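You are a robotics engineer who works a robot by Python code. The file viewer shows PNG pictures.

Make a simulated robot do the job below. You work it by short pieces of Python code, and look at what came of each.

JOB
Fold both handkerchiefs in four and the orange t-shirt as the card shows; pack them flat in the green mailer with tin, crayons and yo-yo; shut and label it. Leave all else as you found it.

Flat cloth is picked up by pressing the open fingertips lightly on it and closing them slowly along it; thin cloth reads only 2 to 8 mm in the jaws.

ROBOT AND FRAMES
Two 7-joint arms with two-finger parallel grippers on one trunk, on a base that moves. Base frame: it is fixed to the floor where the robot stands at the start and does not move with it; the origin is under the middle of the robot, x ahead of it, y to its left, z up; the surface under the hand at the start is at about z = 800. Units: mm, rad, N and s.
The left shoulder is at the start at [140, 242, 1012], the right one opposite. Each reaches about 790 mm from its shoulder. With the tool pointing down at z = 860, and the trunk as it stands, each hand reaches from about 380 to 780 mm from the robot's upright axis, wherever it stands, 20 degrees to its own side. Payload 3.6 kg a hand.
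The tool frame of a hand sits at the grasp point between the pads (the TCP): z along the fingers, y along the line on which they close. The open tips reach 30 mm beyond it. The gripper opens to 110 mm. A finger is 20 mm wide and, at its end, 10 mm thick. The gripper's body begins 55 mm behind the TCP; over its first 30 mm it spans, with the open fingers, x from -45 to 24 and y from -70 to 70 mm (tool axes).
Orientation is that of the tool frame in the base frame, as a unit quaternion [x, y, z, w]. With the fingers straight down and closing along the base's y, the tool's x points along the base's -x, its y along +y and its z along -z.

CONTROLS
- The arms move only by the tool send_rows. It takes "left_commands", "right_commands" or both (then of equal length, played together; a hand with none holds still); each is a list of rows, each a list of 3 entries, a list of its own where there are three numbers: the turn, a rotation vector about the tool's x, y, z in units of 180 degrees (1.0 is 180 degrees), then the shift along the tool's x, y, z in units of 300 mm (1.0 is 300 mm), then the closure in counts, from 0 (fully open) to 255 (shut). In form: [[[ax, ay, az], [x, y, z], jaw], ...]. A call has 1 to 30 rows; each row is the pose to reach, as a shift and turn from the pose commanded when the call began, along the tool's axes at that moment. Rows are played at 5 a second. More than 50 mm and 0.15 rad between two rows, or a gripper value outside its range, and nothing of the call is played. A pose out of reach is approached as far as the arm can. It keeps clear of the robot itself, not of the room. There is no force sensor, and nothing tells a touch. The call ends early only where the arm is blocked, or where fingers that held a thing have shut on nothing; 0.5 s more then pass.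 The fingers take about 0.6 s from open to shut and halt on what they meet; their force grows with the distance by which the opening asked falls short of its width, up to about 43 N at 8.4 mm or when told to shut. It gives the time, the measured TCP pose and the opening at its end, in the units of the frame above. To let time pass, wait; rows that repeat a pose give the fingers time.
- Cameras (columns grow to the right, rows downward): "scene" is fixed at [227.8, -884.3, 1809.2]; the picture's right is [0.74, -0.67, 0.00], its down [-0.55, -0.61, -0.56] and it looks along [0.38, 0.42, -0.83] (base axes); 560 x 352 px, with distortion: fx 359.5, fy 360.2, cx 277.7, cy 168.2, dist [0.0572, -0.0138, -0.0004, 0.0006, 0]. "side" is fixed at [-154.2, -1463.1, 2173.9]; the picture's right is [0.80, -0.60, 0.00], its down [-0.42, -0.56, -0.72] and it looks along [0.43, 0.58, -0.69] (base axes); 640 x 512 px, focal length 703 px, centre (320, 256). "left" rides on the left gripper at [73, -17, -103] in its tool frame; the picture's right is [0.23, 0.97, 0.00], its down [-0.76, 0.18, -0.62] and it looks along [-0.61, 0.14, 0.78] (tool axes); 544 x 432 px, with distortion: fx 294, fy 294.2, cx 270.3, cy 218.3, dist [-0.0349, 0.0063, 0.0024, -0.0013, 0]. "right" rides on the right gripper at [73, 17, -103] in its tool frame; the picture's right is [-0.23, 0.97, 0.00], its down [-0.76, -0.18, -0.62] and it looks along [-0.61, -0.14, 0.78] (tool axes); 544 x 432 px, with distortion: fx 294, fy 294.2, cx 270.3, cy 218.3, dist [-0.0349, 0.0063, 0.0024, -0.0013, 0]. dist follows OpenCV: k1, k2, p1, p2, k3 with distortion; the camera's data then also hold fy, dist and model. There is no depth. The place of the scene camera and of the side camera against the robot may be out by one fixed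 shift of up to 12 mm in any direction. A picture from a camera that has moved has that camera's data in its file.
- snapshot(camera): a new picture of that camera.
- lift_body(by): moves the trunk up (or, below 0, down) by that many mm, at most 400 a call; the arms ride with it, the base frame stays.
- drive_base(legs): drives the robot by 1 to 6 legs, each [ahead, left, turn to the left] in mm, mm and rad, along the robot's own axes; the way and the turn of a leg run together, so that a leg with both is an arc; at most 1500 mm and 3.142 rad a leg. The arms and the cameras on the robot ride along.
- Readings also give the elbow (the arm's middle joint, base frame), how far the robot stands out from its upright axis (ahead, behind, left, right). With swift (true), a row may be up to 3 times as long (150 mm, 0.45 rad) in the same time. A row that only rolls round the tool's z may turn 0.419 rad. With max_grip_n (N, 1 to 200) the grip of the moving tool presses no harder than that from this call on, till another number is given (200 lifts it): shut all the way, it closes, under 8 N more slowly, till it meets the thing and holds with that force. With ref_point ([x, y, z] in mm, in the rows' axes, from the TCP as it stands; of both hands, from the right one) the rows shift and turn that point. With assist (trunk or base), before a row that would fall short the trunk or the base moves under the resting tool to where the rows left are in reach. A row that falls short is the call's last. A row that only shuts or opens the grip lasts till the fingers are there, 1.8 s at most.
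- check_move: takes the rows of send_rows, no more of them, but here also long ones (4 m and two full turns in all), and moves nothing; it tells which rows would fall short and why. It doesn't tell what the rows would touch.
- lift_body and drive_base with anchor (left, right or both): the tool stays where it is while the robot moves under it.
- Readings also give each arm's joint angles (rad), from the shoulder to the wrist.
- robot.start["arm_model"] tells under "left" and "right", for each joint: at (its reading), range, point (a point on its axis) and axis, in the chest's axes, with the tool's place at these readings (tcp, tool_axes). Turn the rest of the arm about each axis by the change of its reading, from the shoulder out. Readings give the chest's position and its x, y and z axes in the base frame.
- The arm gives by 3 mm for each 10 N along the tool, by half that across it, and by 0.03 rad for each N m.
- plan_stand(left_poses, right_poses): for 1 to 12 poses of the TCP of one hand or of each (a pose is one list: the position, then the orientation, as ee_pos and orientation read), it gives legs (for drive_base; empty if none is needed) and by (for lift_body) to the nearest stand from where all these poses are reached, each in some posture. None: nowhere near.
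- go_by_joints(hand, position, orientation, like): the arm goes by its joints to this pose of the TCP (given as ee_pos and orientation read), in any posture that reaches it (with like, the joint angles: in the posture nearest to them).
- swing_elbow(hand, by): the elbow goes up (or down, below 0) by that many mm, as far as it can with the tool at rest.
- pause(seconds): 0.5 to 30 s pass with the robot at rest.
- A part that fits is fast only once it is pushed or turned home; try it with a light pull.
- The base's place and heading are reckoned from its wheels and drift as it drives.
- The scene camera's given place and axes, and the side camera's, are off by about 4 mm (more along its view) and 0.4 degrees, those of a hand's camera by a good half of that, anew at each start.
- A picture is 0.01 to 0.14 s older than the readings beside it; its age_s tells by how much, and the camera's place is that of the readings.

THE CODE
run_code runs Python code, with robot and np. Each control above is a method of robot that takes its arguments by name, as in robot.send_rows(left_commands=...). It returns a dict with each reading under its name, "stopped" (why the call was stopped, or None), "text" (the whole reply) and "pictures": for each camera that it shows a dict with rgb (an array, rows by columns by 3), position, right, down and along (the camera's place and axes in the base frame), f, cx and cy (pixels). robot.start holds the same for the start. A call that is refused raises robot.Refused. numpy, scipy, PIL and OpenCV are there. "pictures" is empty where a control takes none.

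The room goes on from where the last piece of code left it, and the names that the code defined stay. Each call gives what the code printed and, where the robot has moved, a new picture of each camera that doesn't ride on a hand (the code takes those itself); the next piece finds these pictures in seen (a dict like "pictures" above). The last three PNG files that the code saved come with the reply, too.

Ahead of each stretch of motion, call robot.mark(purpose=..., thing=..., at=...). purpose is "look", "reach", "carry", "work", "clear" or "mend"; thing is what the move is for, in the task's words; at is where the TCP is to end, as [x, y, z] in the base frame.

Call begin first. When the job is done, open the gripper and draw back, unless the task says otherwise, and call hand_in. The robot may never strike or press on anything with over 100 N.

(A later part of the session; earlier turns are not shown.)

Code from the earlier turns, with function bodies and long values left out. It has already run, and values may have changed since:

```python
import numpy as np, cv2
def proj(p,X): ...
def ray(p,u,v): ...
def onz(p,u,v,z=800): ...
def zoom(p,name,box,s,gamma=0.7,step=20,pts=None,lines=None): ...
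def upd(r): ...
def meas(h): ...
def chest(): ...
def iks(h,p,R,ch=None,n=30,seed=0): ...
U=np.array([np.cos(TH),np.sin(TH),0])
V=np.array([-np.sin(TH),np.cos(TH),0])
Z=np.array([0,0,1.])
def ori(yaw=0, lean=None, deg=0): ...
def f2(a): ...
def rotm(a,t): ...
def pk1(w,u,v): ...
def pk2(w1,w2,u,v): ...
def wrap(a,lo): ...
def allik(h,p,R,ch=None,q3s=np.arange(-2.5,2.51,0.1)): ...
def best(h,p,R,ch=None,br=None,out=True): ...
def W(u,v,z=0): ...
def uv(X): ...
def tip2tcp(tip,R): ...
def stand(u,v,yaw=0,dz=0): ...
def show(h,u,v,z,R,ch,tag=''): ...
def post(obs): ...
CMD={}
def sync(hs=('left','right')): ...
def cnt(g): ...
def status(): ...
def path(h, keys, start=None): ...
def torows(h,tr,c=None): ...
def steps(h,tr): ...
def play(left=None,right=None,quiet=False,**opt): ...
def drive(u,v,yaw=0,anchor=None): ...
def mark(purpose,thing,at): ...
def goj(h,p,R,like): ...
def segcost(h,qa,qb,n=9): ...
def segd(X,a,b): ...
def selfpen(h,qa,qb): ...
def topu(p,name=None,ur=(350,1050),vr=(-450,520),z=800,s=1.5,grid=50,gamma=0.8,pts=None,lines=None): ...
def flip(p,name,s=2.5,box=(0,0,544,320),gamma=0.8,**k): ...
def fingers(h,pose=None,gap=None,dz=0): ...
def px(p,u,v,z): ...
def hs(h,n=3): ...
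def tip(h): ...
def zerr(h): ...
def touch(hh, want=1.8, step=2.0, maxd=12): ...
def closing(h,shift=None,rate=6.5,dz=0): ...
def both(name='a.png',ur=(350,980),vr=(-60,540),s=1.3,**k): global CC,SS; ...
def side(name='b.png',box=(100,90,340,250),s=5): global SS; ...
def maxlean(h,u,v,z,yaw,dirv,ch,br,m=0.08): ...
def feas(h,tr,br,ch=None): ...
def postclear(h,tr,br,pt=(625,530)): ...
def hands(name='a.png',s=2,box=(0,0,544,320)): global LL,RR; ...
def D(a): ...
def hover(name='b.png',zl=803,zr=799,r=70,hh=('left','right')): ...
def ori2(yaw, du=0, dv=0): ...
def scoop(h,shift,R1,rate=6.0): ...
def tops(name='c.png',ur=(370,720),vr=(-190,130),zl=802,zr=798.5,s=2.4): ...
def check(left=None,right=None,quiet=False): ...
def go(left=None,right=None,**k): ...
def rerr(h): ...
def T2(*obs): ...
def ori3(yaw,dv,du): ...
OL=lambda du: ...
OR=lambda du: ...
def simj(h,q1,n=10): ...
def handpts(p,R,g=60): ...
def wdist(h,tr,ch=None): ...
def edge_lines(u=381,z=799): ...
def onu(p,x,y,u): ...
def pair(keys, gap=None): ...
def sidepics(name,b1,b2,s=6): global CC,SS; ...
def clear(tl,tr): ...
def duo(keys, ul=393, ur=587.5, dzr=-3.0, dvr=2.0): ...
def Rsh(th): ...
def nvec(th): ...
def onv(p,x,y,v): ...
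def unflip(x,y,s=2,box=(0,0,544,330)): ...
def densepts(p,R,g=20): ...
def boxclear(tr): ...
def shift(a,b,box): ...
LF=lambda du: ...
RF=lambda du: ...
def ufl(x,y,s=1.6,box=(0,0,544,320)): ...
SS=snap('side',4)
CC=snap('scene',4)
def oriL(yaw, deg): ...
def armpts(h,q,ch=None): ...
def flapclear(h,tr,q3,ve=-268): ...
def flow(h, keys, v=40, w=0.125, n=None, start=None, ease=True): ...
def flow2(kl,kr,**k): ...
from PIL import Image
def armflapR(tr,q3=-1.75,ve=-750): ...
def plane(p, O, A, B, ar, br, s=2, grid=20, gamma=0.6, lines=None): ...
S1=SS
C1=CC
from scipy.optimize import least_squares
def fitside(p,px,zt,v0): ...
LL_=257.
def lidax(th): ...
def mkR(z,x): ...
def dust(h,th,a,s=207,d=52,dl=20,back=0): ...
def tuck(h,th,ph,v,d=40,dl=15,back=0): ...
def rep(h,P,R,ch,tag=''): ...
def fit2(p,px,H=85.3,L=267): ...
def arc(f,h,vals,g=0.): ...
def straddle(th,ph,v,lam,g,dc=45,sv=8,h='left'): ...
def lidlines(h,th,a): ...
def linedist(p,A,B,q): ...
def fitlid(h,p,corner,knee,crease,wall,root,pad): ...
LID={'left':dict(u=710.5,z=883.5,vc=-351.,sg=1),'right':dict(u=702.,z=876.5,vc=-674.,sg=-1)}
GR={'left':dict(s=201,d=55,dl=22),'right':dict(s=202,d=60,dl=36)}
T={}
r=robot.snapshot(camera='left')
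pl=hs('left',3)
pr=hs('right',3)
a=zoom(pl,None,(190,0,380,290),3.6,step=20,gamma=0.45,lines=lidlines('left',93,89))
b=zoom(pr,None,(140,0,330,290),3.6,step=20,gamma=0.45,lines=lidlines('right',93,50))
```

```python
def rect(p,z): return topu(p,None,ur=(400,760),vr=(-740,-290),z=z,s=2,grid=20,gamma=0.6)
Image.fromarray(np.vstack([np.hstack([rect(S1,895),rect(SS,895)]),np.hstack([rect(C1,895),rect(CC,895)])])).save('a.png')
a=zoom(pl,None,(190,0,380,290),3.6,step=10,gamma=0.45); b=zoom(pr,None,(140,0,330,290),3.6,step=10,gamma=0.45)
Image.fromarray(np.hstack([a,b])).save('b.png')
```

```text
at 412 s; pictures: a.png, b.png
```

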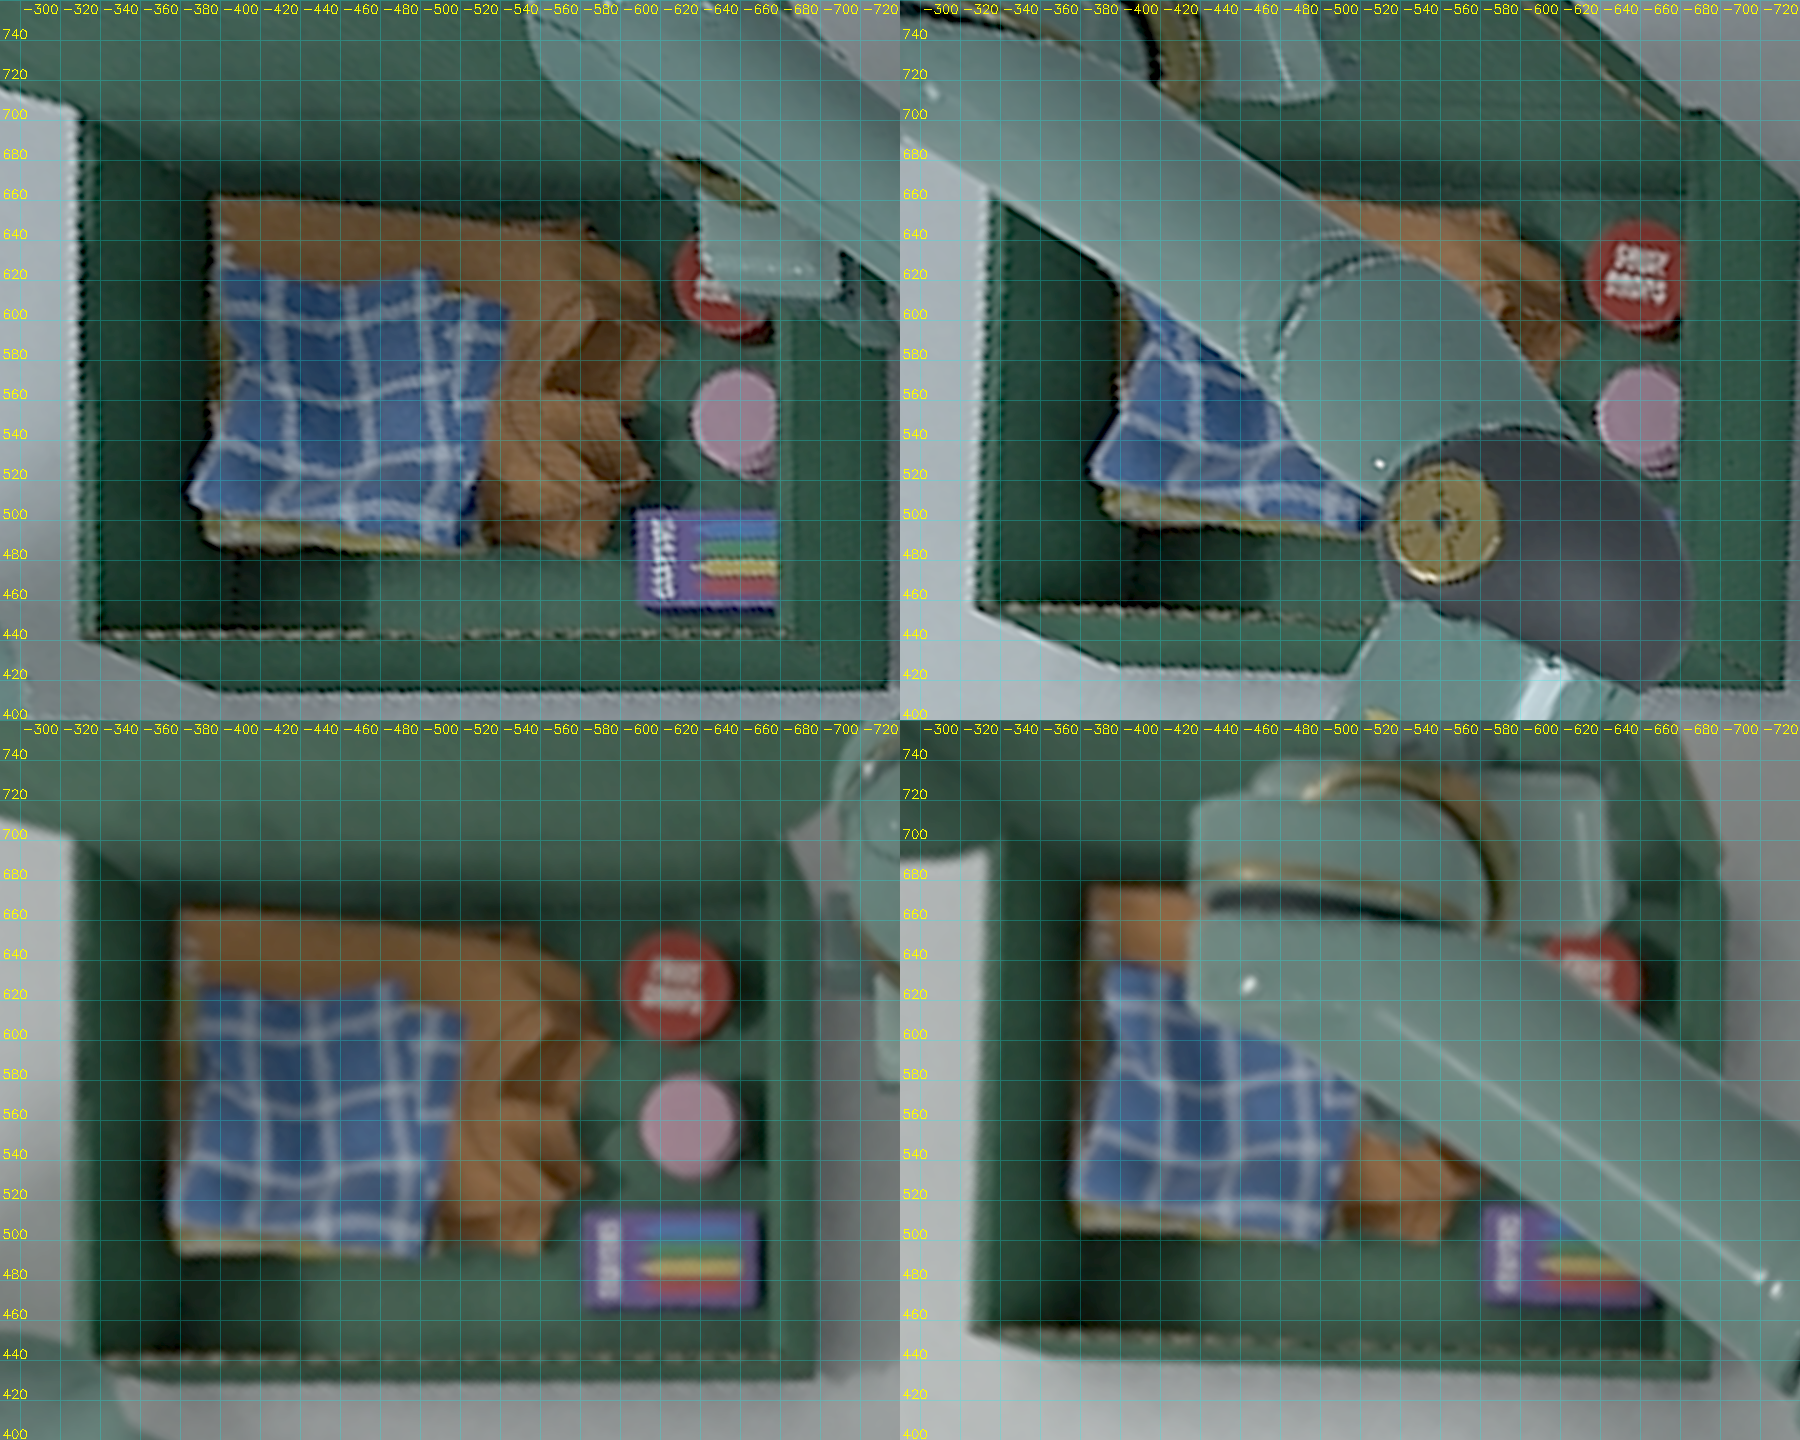

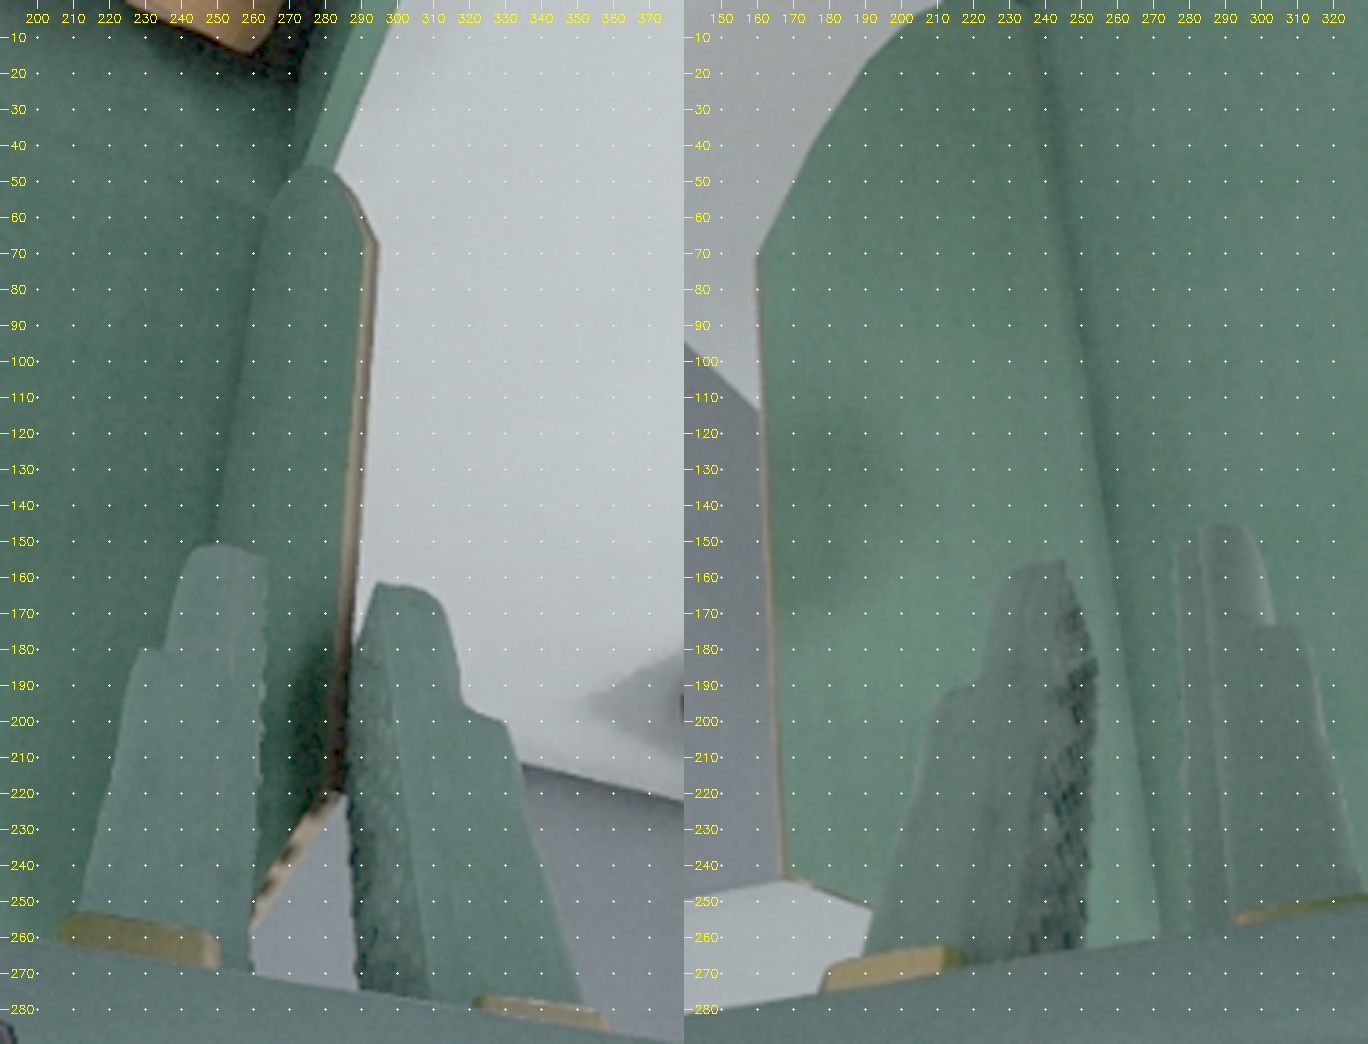

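```python
BY=[-2.7]
def bax():
    a=np.radians(BY[0]); return U*np.cos(a)+V*np.sin(a), V*np.cos(a)-U*np.sin(a)
def lidax(th):
    Ub,Vb=bax(); t=np.radians(th); return -np.cos(t)*Ub+np.sin(t)*Z, -np.sin(t)*Ub-np.cos(t)*Z
def dust(h,th,a,s=207,d=52,dl=20,back=0):
    M=LID[h]; Ub,Vb=bax(); es,n=lidax(th); ed=M['sg']*Vb*np.cos(np.radians(a))+n*np.sin(np.radians(a)); c,sn=np.cos(np.radians(dl)),np.sin(np.radians(dl))
    z=-(es*c+ed*sn); return W(M['u'],M['vc'],M['z'])+s*es+d*ed-z*back, mkR(z,ed)
def lidlines(h,th,a):
    M=LID[h]; Ub,Vb=bax(); es,n=lidax(th); ed=M['sg']*Vb*np.cos(np.radians(a))+n*np.sin(np.radians(a)); H=W(M['u'],M['vc'],M['z']); sg=M['sg']
    out=[[H+s*es+d*ed for s,d in ((0,0),(252,0),(252,4),(227,76.5),(114,76.5),(52,52),(15,28),(3,8),(0,0))]]
    for dv in (4.5,14.5): out.append([H+sg*Vb*dv-Z*0.5,H+sg*Vb*dv-Ub*262-Z*0.5])
    return out
def fitlid(h,p,corner,knee,crease,wall,root=None,pad=None,pri=None,a0=60):
    M0=dict(LID[h]); sg=M0['sg']; P,R=meas(h); Ub,Vb=bax()
    def res(x):
        u,vc,z,th,a=x; es,n=lidax(th); ed=sg*Vb*np.cos(np.radians(a))+n*np.sin(np.radians(a)); H=W(u,vc,z)
        C=H+227*es+76.5*ed; K=H+114*es+76.5*ed
        r=list(proj(p,C)-corner)+list(proj(p,K)-knee)+[0.5*linedist(p,H+n*1.5-sg*Vb*1.5,H+252*es+n*1.5-sg*Vb*1.5,q) for q in crease]+[linedist(p,H+sg*Vb*14.5,H+sg*Vb*14.5-Ub*100,q) for q in wall]
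        if root is not None: r+=list(0.3*(proj(p,H+es*2)-root))
        r+=[(z-M0['z'])/1.5]
        if pad: r+=[abs(R.inv().apply(C-P)[1])-pad]
        if pri: r+=[(u-pri[0])/3,(vc-pri[1])/3]
        return np.array(r)
    r=least_squares(res,[M0['u'],M0['vc'],M0['z'],90,a0]); x=r.x; es,n=lidax(x[3]); ed=sg*Vb*np.cos(np.radians(x[4]))+n*np.sin(np.radians(x[4]))
    print(h,r.x.round(1),r.fun.round(1),'corner in tool',R.inv().apply(W(*x[:3])+227*es+76.5*ed-P).round(1)); return r.x
xl=fitlid('left',pl,(284,219),(293.5,67),[(254,100),(249,145)],[(282.5,47),(299,0)],(264,56),5.5,pri=(723.5,-361),a0=85)
xr=fitlid('right',pr,(167,243),(160,71),[(243,60),(268,230)],[],None,None,pri=(702.5,-684),a0=50)
```

```text
left [ 722.6 -363.2  883.7   90.9   82. ] [-1.  -0.3  1.7  0.1 -0.   1.4 -0.2  1.3 -0.4  1.3  0.1 -0.1 -0.3 -0.7] corner in tool [-5.9  5.4  2.9]
right [ 704.3 -688.8  876.3   91.6   55.5] [ 0.1  0.2 -0.4 -0.2 -0.9 -0.4 -0.1  0.6 -1.6] corner in tool [-21.7 -59.4  12.5]
at 412 s; pictures: none, as the robot has not moved
```

```python
LID={'left':dict(u=722.,z=883.5,vc=-363.,sg=1),'right':dict(u=704.,z=876.5,vc=-687.,sg=-1)}
def hinge(h,w):
    # point on the hinge line, w mm inward from that hand's side crease
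    M=LID[h]; Ub,Vb=bax(); return W(M['u'],M['vc'],M['z'])-M['sg']*Vb*w
def tuck(h,th,ph,w,d=54,dl=5,back=0):
    M=LID[h]; Ub,Vb=bax(); es,n=lidax(th); et=es*np.cos(np.radians(ph))+n*np.sin(np.radians(ph)); c,sn=np.cos(np.radians(dl)),np.sin(np.radians(dl))
    z=-(et*c+M['sg']*Vb*sn); return hinge(h,w)+LL_*es+d*et-z*back, mkR(z,M['sg']*Vb)
def palm(h,th,a,s=195,d=45,off=0):
    M=LID[h]; Ub,Vb=bax(); es,n=lidax(th); ca,sa=np.cos(np.radians(a)),np.sin(np.radians(a)); ed=M['sg']*Vb*ca+n*sa; no=M['sg']*Vb*sa-n*ca
    return hinge(h,0)+s*es+d*ed+(1.5+off)*no
c0,A0_=chest(); ch=(c0+U*137,A0_); print(uv(ch[0]))
def lidgap(h,P,R,th,g=3):
    es,n=lidax(th); X=densepts(tip2tcp(P,R),R,g)@np.array([U,V,Z])-hinge(h,0); m=(X@es<257)&(X@es>0); return int((X[m]@n).min()) if m.any() else None
for w in (110,):
    rep('right',*tuck('right',90,0,w,back=40),ch,'pre')
    for th,ph in ((90,0),(90,30),(92,60),(95,90),(100,120),(104,140),(105,148)):
        P,R=tuck('right',th,ph,w); rep('right',P,R,ch,'%d/%d gap %s wrist %s'%(th,ph,lidgap('right',P,R,th),uv(P-220*R.as_matrix()[:,2]).round()))
for h,R in (('left',ori3(-90,45,-10)),('right',ori3(90,-45,-10))):
    for th,a in ((90,55),(90,95),(50,95),(20,95),(10,95)): rep(h,palm(h,th,a),R,ch,'palm')
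```

```text
[ 157.5 -498.  1267.9]
r pre [709.0, -581.0, 1227.0] [1.85, 0.09, -1.2, 0.76, 2.46, -2.48, 0.14] el[481.0, -742.0, 1337.0] m0.38
r 90/0 gap None wrist [ 708. -596. 1407.] [709.0, -577.0, 1188.0] [1.76, 0.13, -1.2, 0.87, 2.36, -2.38, 0.12] el[486.0, -754.0, 1310.0] m0.48
r 90/30 gap None wrist [ 572. -590. 1370.] [682.0, -576.0, 1180.0] [2.01, 0.46, -1.7, 1.72, 1.88, -1.59, 0.22] el[451.0, -853.0, 1365.0] m0.79
r 92/60 gap None wrist [ 486. -586. 1278.] [672.0, -575.0, 1162.0] [2.19, 0.41, -2.1, 2.11, 1.18, -1.45, 0.83] el[438.0, -842.0, 1404.0] m0.40
r 95/90 gap 53 wrist [ 459. -585. 1156.] [678.0, -576.0, 1137.0] [1.78, 0.41, -2.1, 2.14, 0.64, -2.01, 1.15] el[472.0, -841.0, 1290.0] m0.38
r 100/120 gap 40 wrist [ 496. -586. 1036.] [703.0, -577.0, 1111.0] [1.22, 0.45, -1.8, 1.78, -0.3, -1.84, 0.89] el[438.0, -852.0, 1136.0] m0.73
r 104/140 gap 26 wrist [ 550. -589.  965.] [728.0, -578.0, 1094.0] [1.0, 0.34, -1.6, 1.36, -0.84, -1.69, 1.03] el[415.0, -818.0, 1080.0] m0.75
r 105/148 gap 13 wrist [ 575. -590.  938.] [736.0, -578.0, 1088.0] [0.98, 0.26, -1.6, 1.13, -0.94, -1.76, 1.21] el[417.0, -792.0, 1073.0] m0.66
l palm [687.0, -334.0, 1078.0] [0.95, 0.51, -0.4, 1.44, 2.08, -1.99, -0.46] el[407.0, -115.0, 1107.0] m0.78
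l palm [677.0, -363.0, 1078.0] [0.92, 0.46, -0.4, 1.51, 2.03, -1.98, -0.39] el[407.0, -128.0, 1096.0] m0.83
l palm [562.0, -358.0, 1004.0] [1.7, 1.05, -2.0, 1.98, 2.23, -0.64, -0.96] el[357.0, 0.0, 1263.0] m0.53
l palm [523.0, -356.0, 908.0] [1.43, 1.04, -2.0, 1.96, 2.03, -0.43, -1.08] el[352.0, -1.0, 1213.0] m0.55
l palm [522.0, -356.0, 873.0] [1.26, 1.01, -1.9, 1.88, 2.02, -0.43, -1.16] el[350.0, -7.0, 1185.0] m0.64
r palm [667.0, -712.0, 1072.0] [0.87, 0.59, -0.3, 1.48, 2.17, -2.07, -0.48] el[382.0, -906.0, 1099.0] m0.69
r palm [659.0, -682.0, 1072.0] [0.84, 0.54, -0.3, 1.56, 2.12, -2.06, -0.41] el[383.0, -893.0, 1088.0] m0.74
r palm [545.0, -677.0, 997.0] [1.68, 1.17, -2.0, 2.01, 2.29, -0.69, -1.07] el[322.0, -1017.0, 1259.0] m0.51
r palm [506.0, -675.0, 901.0] [1.4, 1.14, -2.0, 1.97, 2.16, -0.46, -1.27] el[321.0, -1013.0, 1215.0] m0.54
r palm [504.0, -675.0, 866.0] [1.23, 1.1, -1.9, 1.88, 2.16, -0.45, -1.36] el[322.0, -1006.0, 1190.0] m0.63
at 412 s; pictures: none, as the robot has not moved
```

```python
RPL=ori3(-93,30,-5); RPR=ori3(87,-30,-5)
Pt,Rt=tuck('right',90,0,110,back=48)
kl=[(W(664,-326,1084),None,None),(W(640,-312,1090),None,None),(W(585,-290,1098),ori3(-50,18,-12),None),(W(553,-283,1100),RPL,0)]
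kr=[(W(612,-660,1105),None,22),(W(580,-615,1185),ori3(50,-3,-14),32),(Pt-U*135,Rt,36)]
T=flow2(kl,kr,v=42,w=0.135)
print(len(T['left']),min(clear(T['left'],T['right'])),[lidgap('right',p+30*R.as_matrix()[:,2],R,91,g) for p,R,g in T['right']])
print([uv(p+30*R.as_matrix()[:,2]).round().tolist() for p,R,g in T['left']])
mark('mend','mailer',T['right'][-1][0])
go(**T,max_grip_n=200)
mark('reach','mailer',tip2tcp(Pt,Rt))
drive(121,-503,0)
pl=hs('left',4); pr=hs('right',4); PL6,PR6=pl,pr
Image.fromarray((255*(np.hstack([pl['rgb'],pr['rgb']])/255.)**0.6).astype(np.uint8)).resize((1632,648)).save('h.png')
sidepics('a.png',(215,50,415,290),(255,120,455,360),s=4.4)
```

```text
16 183 [72, 92, 97, 117, None, None, None, None, None, None, None, None, None, None, None, None]
[[663.0, -336.0, 1084.0], [640.0, -312.0, 1090.0], [627.0, -306.0, 1092.0], [618.0, -302.0, 1094.0], [610.0, -299.0, 1095.0], [604.0, -296.0, 1096.0], [599.0, -294.0, 1097.0], [594.0, -293.0, 1097.0], [589.0, -291.0, 1098.0], [583.0, -289.0, 1098.0], [577.0, -288.0, 1099.0], [571.0, -286.0, 1099.0], [565.0, -285.0, 1100.0], [560.0, -284.0, 1100.0], [555.0, -283.0, 1100.0], [553.0, -283.0, 1100.0]]
l uv [ 551.4 -268.2 1126.1] tip [ 553.7 -283.1 1100.2] err [ 0.6 -0.2  0.2] 0.002 gap 0.0 q [1.49, 0.79, -1.22, 1.36, 2.34, -1.72, -0.57] el [ 277.7  -54.  1235.7]
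r uv [ 574.2 -584.4 1264.9] tip [ 574.1 -581.6 1235. ] err [ 0.4 -0.5 -0.3] 0.01 gap 35.6 q [1.94, 0.09, -1.39, 0.7, 2.57, -2.37, 0.02] el [ 338.8 -739.4 1357.1]
base [ -14.  -501.7] -0.2 chest [  20.7 -498.3 1266.1] t 415.3 stopped None
l uv [ 683.4 -266.4 1126.1] tip [ 685.8 -281.3 1100.2] err [0. 0. 0.] 0.0 gap 0.0 q [1.49, 0.79, -1.22, 1.36, 2.34, -1.72, -0.57] el [ 408.9  -53.4 1236. ]
r uv [ 707.9 -582.2 1265.1] tip [ 707.9 -579.5 1235.2] err [0. 0. 0.] 0.0 gap 35.6 q [1.94, 0.09, -1.39, 0.7, 2.56, -2.37, 0.03] el [ 474.3 -739.5 1356. ]
base [ 124.6 -499.7] 0.1 chest [ 154.3 -499.3 1266.1] t 417.9 stopped None
at 418 s; pictures: scene, side, h.png, a.png
```

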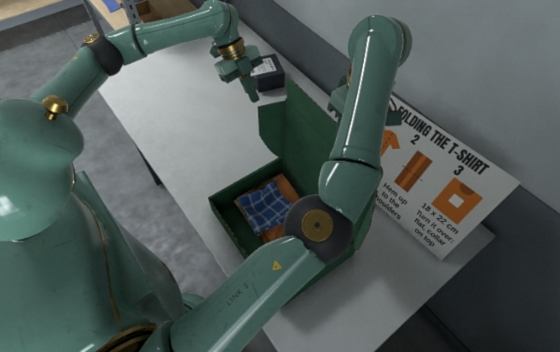

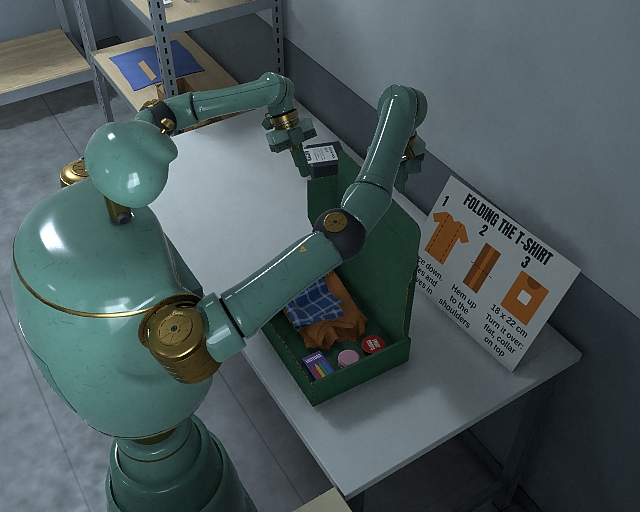

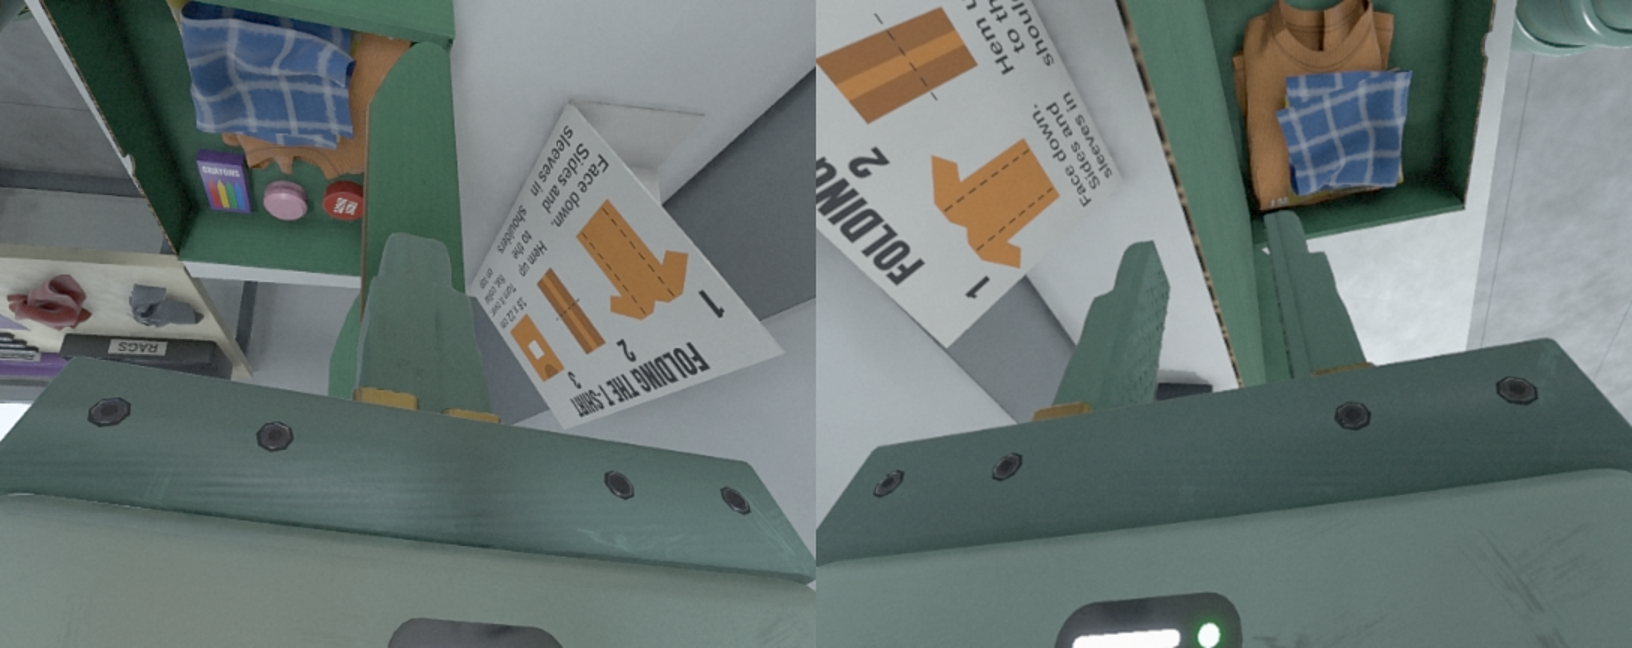

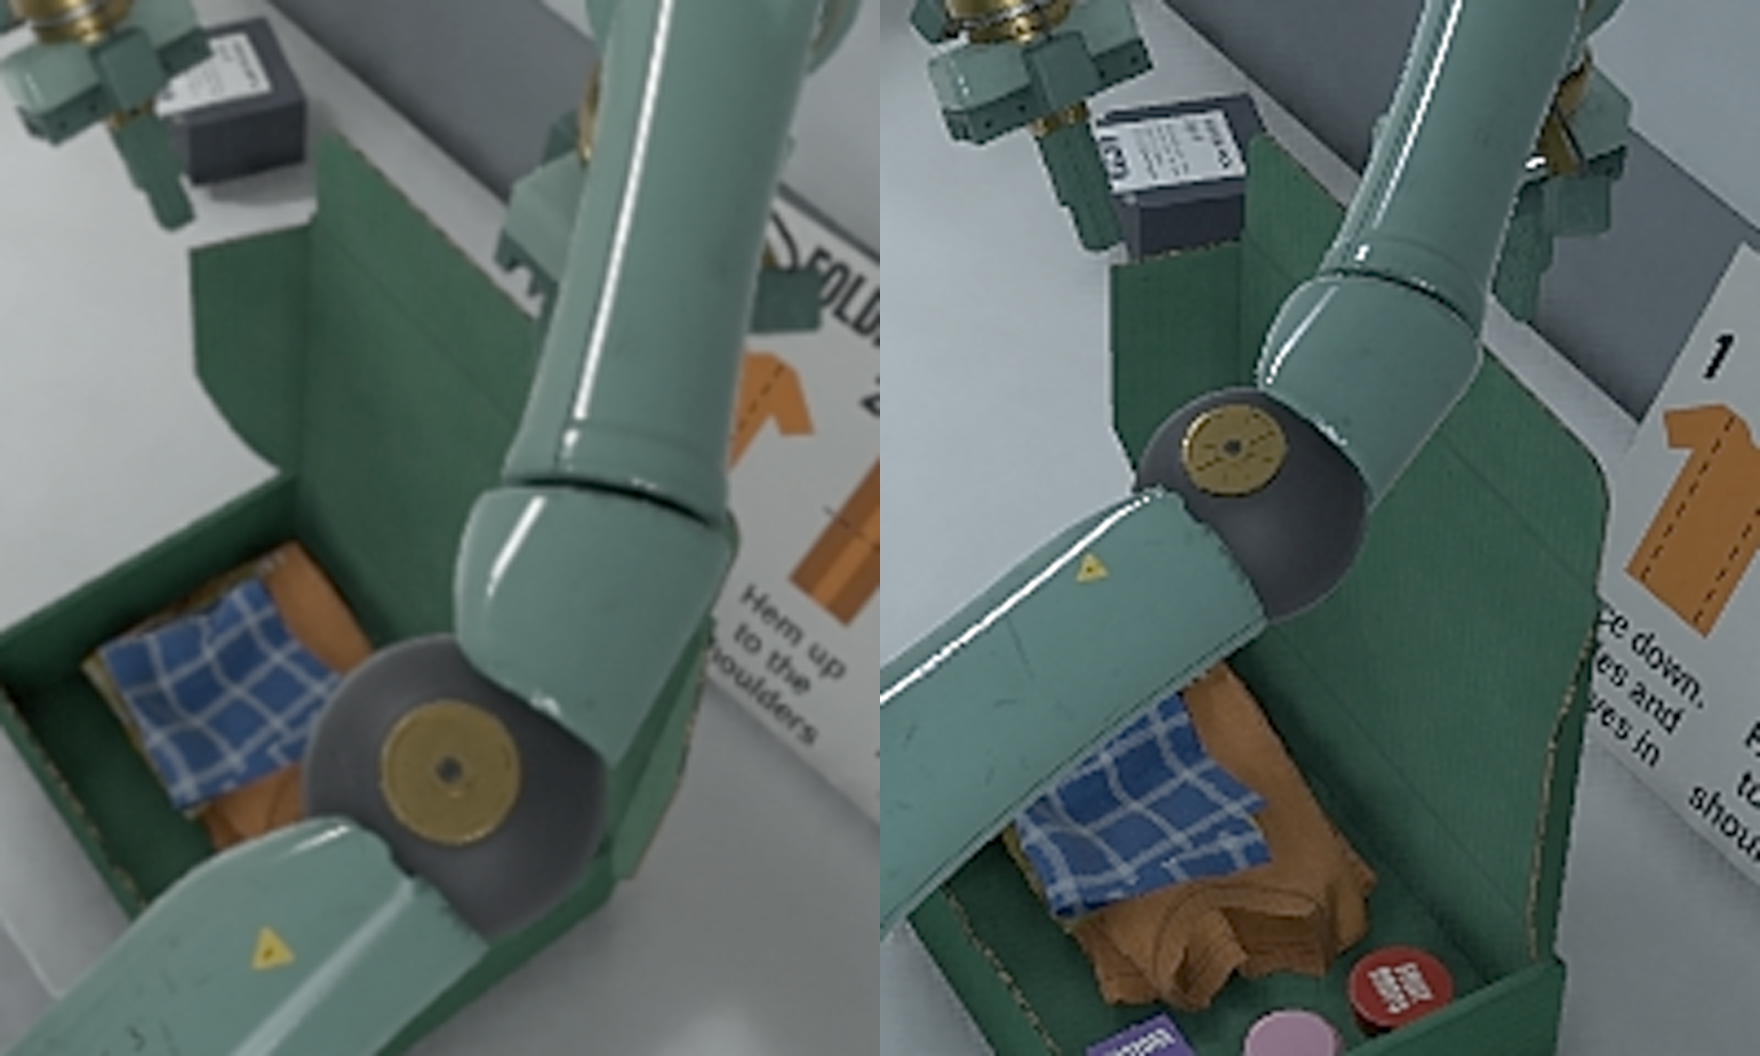

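```python
a=zoom(pr,None,(180,0,480,280),3,step=20,gamma=0.5); b=zoom(pl,None,(20,0,320,280),3,step=20,gamma=0.5)
Image.fromarray(np.hstack([b,a])).save('a.png')
for q in ((204,2),(232,90),(262,188),(281,255)): print(uv(onz(pr,*q,1210.5)))
print(uv(pr['position']))
```

```text
[ 714.3 -652.8 1210.5]
[ 715.8 -615.1 1210.5]
[ 718.9 -551.6 1210.5]
[ 723.4 -482.6 1210.5]
[ 686.7 -662.9 1361. ]
at 418 s; pictures: a.png
```

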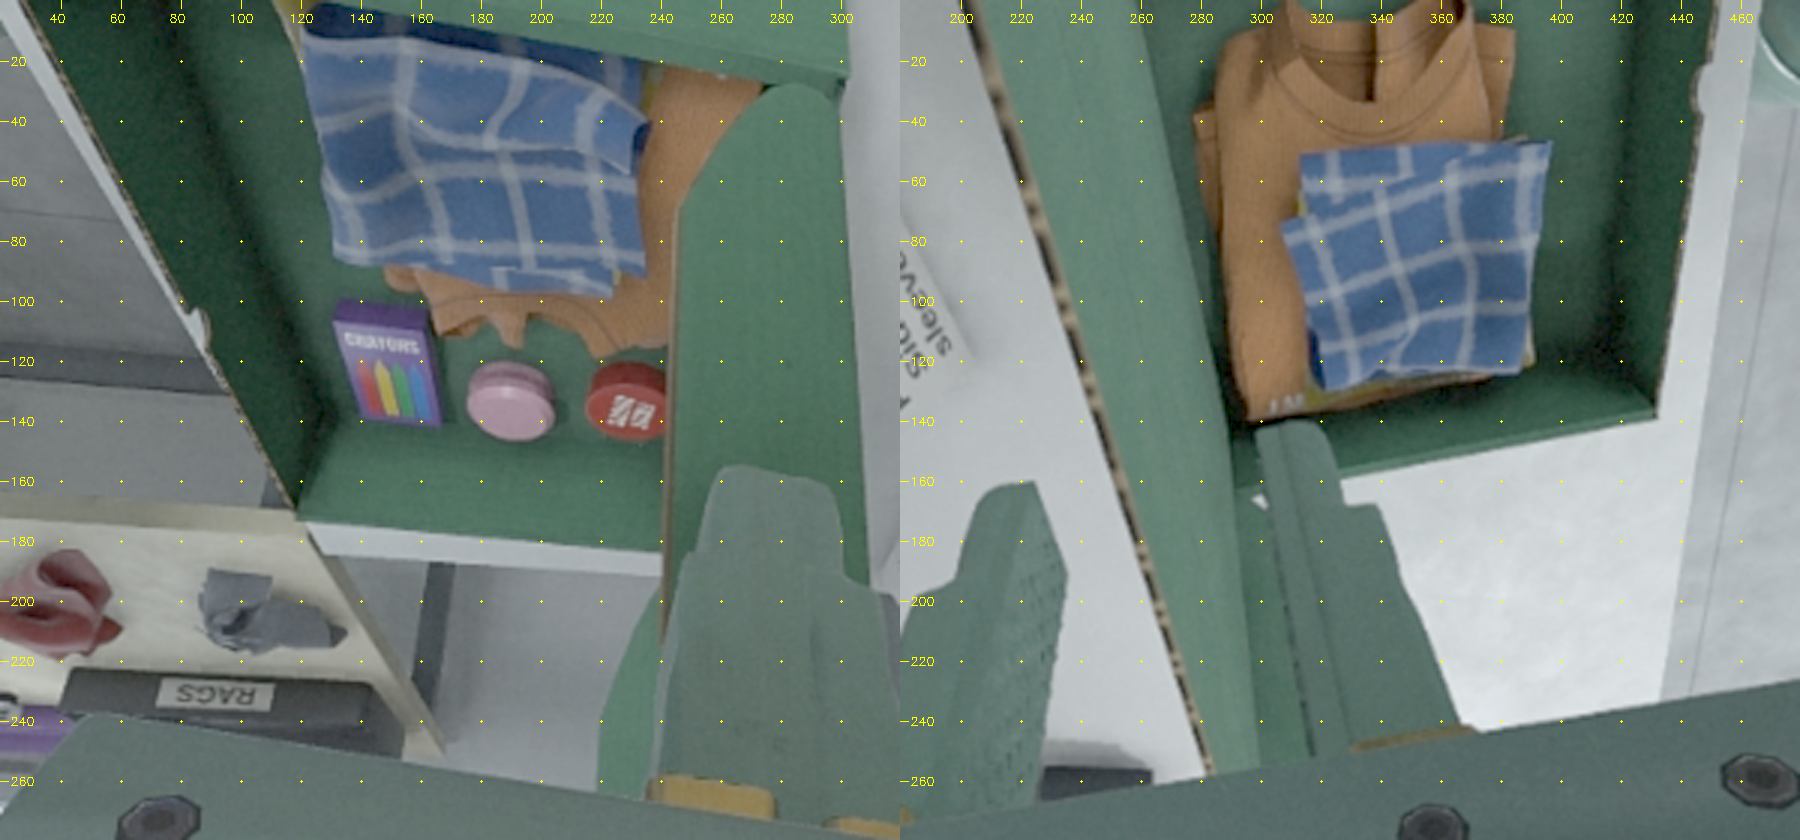

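```python
print('R front',[uv(onz(pr,*q,877)).round(1).tolist() for q in ((451.5,2),(445,42),(432,134))],'R left wall outer',[uv(onz(pr,*q,877)).round(1).tolist() for q in ((432,139),(330,158))])
print('L front',[uv(onz(pl,*q,884)).round(1).tolist() for q in ((32,10),(82,103),(118,168))],'L right wall outer',[uv(onz(pl,*q,884)).round(1).tolist() for q in ((119,173),(238,183))],'L back corner',uv(onz(pl,302.5,25.5,884)))
```

```text
R front [[447.2, -542.3, 877.0], [450.4, -491.7, 877.0], [455.7, -337.1, 877.0]] R left wall outer [[454.7, -326.3, 877.0], [644.6, -337.5, 877.0]]
L front [[461.5, -370.9, 884.0], [456.2, -500.8, 884.0], [450.8, -676.9, 884.0]] L right wall outer [[446.7, -696.9, 884.0], [681.9, -703.3, 884.0]] L back corner [ 727.4 -347.9  884. ]
at 418 s; pictures: none, as the robot has not moved
```

```python
BY[0]=-2.8
LID={'left':dict(u=724.,z=883.5,vc=-362.5,sg=1),'right':dict(u=705.,z=876.5,vc=-686.,sg=-1)}
P,R=tuck('right',91.3,0,110,d=54); print(uv(P))
tr=flow('right',[(P+Z*26,R,26),(P,R,16)],v=26)
mark('reach','mailer',tr[-1][0])
go(right=tr,quiet=True)
go(right=path('right',[(None,None,0,1)]),max_grip_n=20)
pr=hs('right',3)
Image.fromarray((255*(pr['rgb']/255.)**0.6).astype(np.uint8)).resize((1088,864)).save('h.png')
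Pm,Rm=meas('right')
for q in ((210,2),(250,150)): pass
```

```text
[ 717.4 -576.5 1187.4]
l uv [ 683.6 -266.3 1125.9] tip [ 686.  -281.3 1100. ] err [ 0.2  0.  -0.2] 0.0 gap 0.0 q [1.49, 0.79, -1.22, 1.36, 2.34, -1.72, -0.57] el [ 408.9  -53.4 1236. ]
r uv [ 717.6 -579.3 1217. ] tip [ 717.1 -576.6 1187.1] err [-0.4 -0.1 -0.3] 0.004 gap 2.5 q [1.84, 0.09, -1.38, 0.72, 2.44, -2.27, -0.03] el [ 481.1 -739.8 1329.1]
base [ 124.6 -499.7] 0.1 chest [ 154.6 -499.3 1266.1] t 419.8 stopped None
at 420 s; pictures: scene, side, h.png
```

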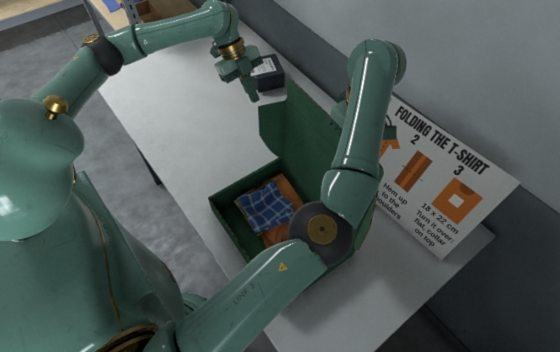

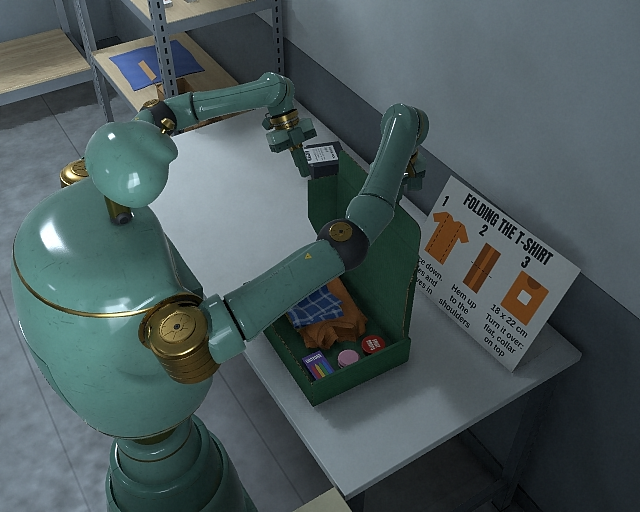

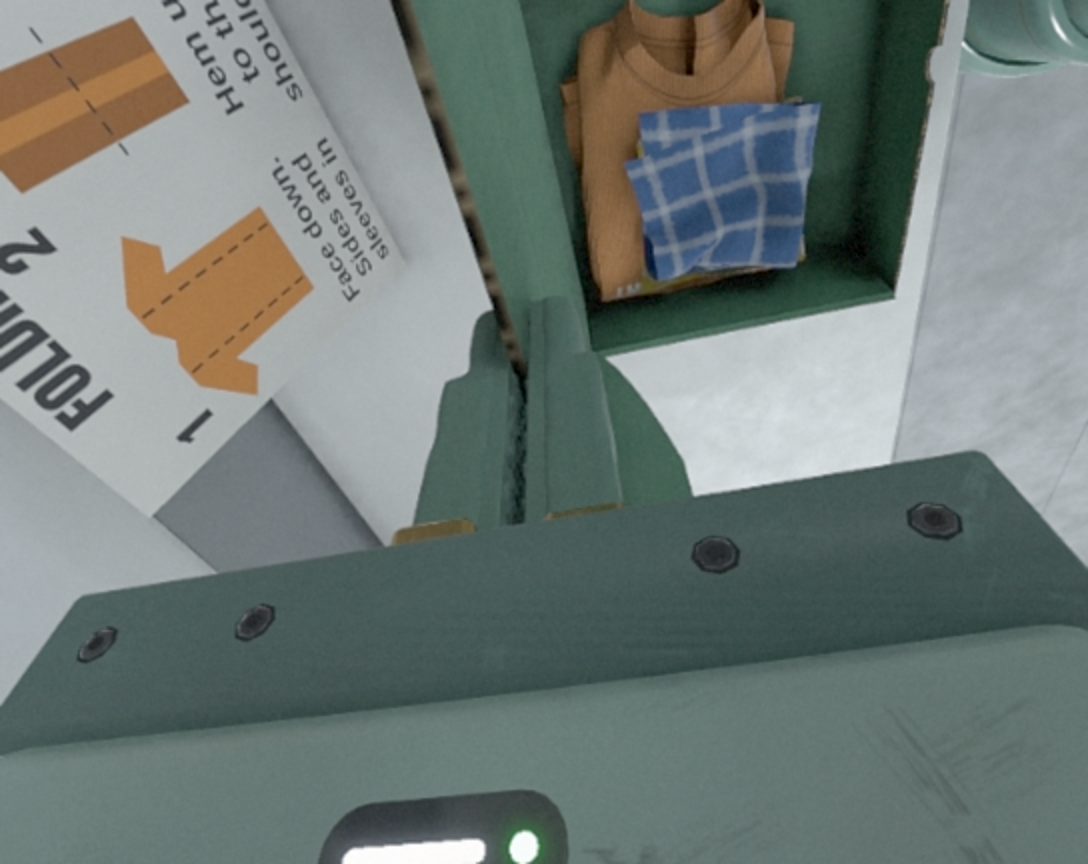

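```python
def intool(h,p,q,axis=1,val=0):
    P,R=meas(h); d=R.inv().apply(ray(p,*q)); c=R.inv().apply(p['position']-P); return (c+d*(val-c[axis])/d[axis]).round(1)
zoom(pr,'a.png',(180,0,330,230),4.5,step=10,gamma=0.5)
print([intool('right',pr,q) for q in ((202,2),(232,100),(260,184))])
PH=np.r_[3.5,np.arange(11,140,8.0),144,147]; THs=np.interp(PH,[0,50,100,147],[91.3,92,97,104.5])
tr=[(tip2tcp(*tuck('right',t,p,110)),tuck('right',t,p,110)[1],0.) for t,p in zip(THs,PH)]
print(len(tr),steps('right',tr),check(right=tr))
```

```text
[array([73.9,  0. , -6.4]), array([47.3,  0. , -6.6]), array([11.9,  0. , -1.8])]
20 (np.float64(14.465132329439284), 0.13767157139731306) True
at 420 s; pictures: scene, side, a.png
```

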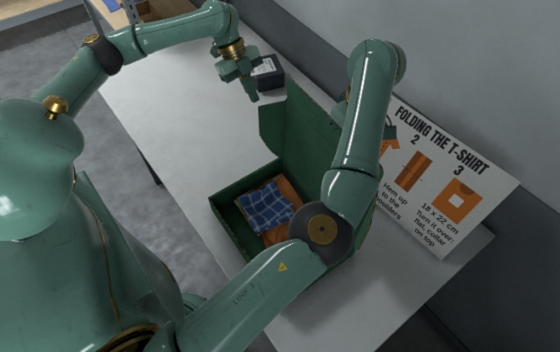

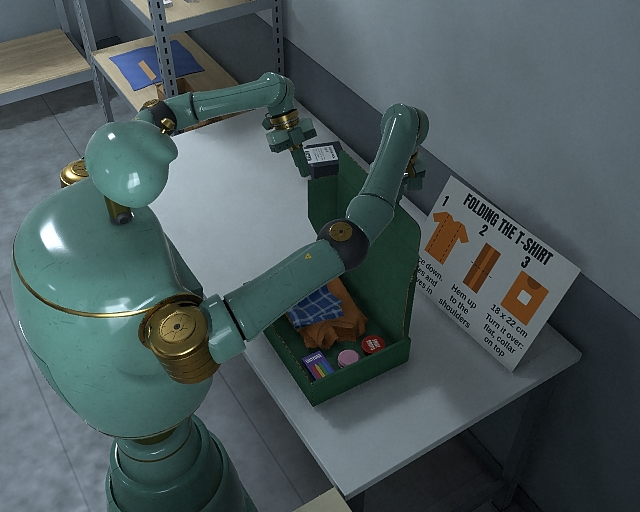

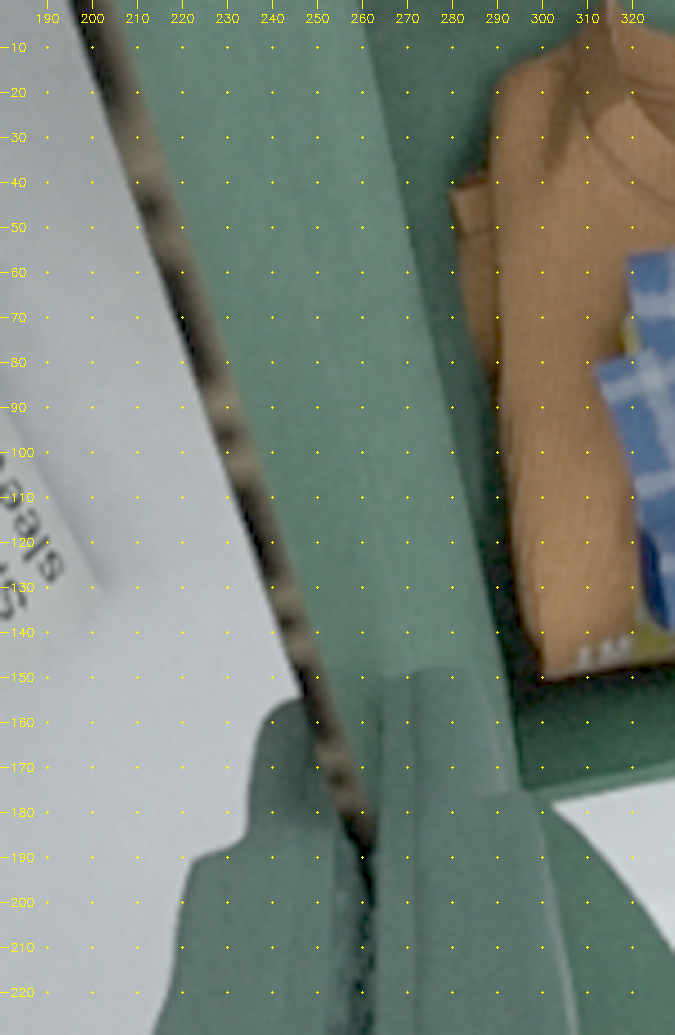

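```python
print([intool('right',pr,q,0,10.5) for q in ((260,183),(261,188),(250,154.5))])
# edge line seen from two heights
def linetri(p1,q1,p2,q2a,q2b):
    n=np.cross(ray(p2,*q2a),ray(p2,*q2b)); d=ray(p1,*q1); t=(p2['position']-p1['position'])@n/(d@n); return uv(p1['position']+t*d).round(1)
print([linetri(pr,q,PR6,(204,2),(281,255)) for q in ((201,2),(233,100),(256,172))])
```

```text
[array([10.5, -0.4,  1.4]), array([10.5,  0.1, -2.6]), array([10.5, -6.3, 30.3])]
[array([ 744.3, -642.9, 1046.4]), array([ 733.4, -593.1, 1122. ]), array([ 730.8, -552.4, 1148.4])]
at 420 s; pictures: none, as the robot has not moved
```

```python
LID['right']['z']=880.5; DT=50
def tk(t,p,dz=0,g=0.,back=0):
    P,R=tuck('right',t,p,110,d=DT,back=back); return (tip2tcp(P+Z*dz,R),R,g)
tr=[tk(t,p,dz=1.5*p/147) for t,p in zip(THs,PH)]
print(uv(tk(91.3,0)[0]-CMD['right'][0]))
mark('work','mailer',tr[-1][0])
go(right=tr[:12])
pr=hs('right',3); pl=hs('left',3)
Image.fromarray((255*(np.hstack([pl['rgb'],pr['rgb']])/255.)**0.6).astype(np.uint8)).resize((1632,648)).save('h.png')
sidepics('a.png',(195,50,415,320),(235,120,455,410),s=3.8)
```

```text
[-0.1  0.   0. ]
l uv [ 683.3 -266.3 1126.2] tip [ 685.6 -281.2 1100.3] err [-0.1  0.1  0.1] 0.0 gap 0.0 q [1.5, 0.79, -1.22, 1.36, 2.34, -1.72, -0.57] el [ 408.9  -53.4 1236. ]
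r uv [ 657.6 -576.2 1144.5] tip [ 687.5 -575.  1141.8] err [-0.4  0.   0.4] 0.003 gap 2.5 q [1.49, 0.52, -1.75, 2.1, 0.44, -1.91, 0.77] el [ 455.7 -869.6 1211. ]
base [ 124.6 -499.7] 0.1 chest [ 154.3 -499.3 1265.9] t 422.7 stopped None
at 423 s; pictures: scene, side, h.png, a.png
```

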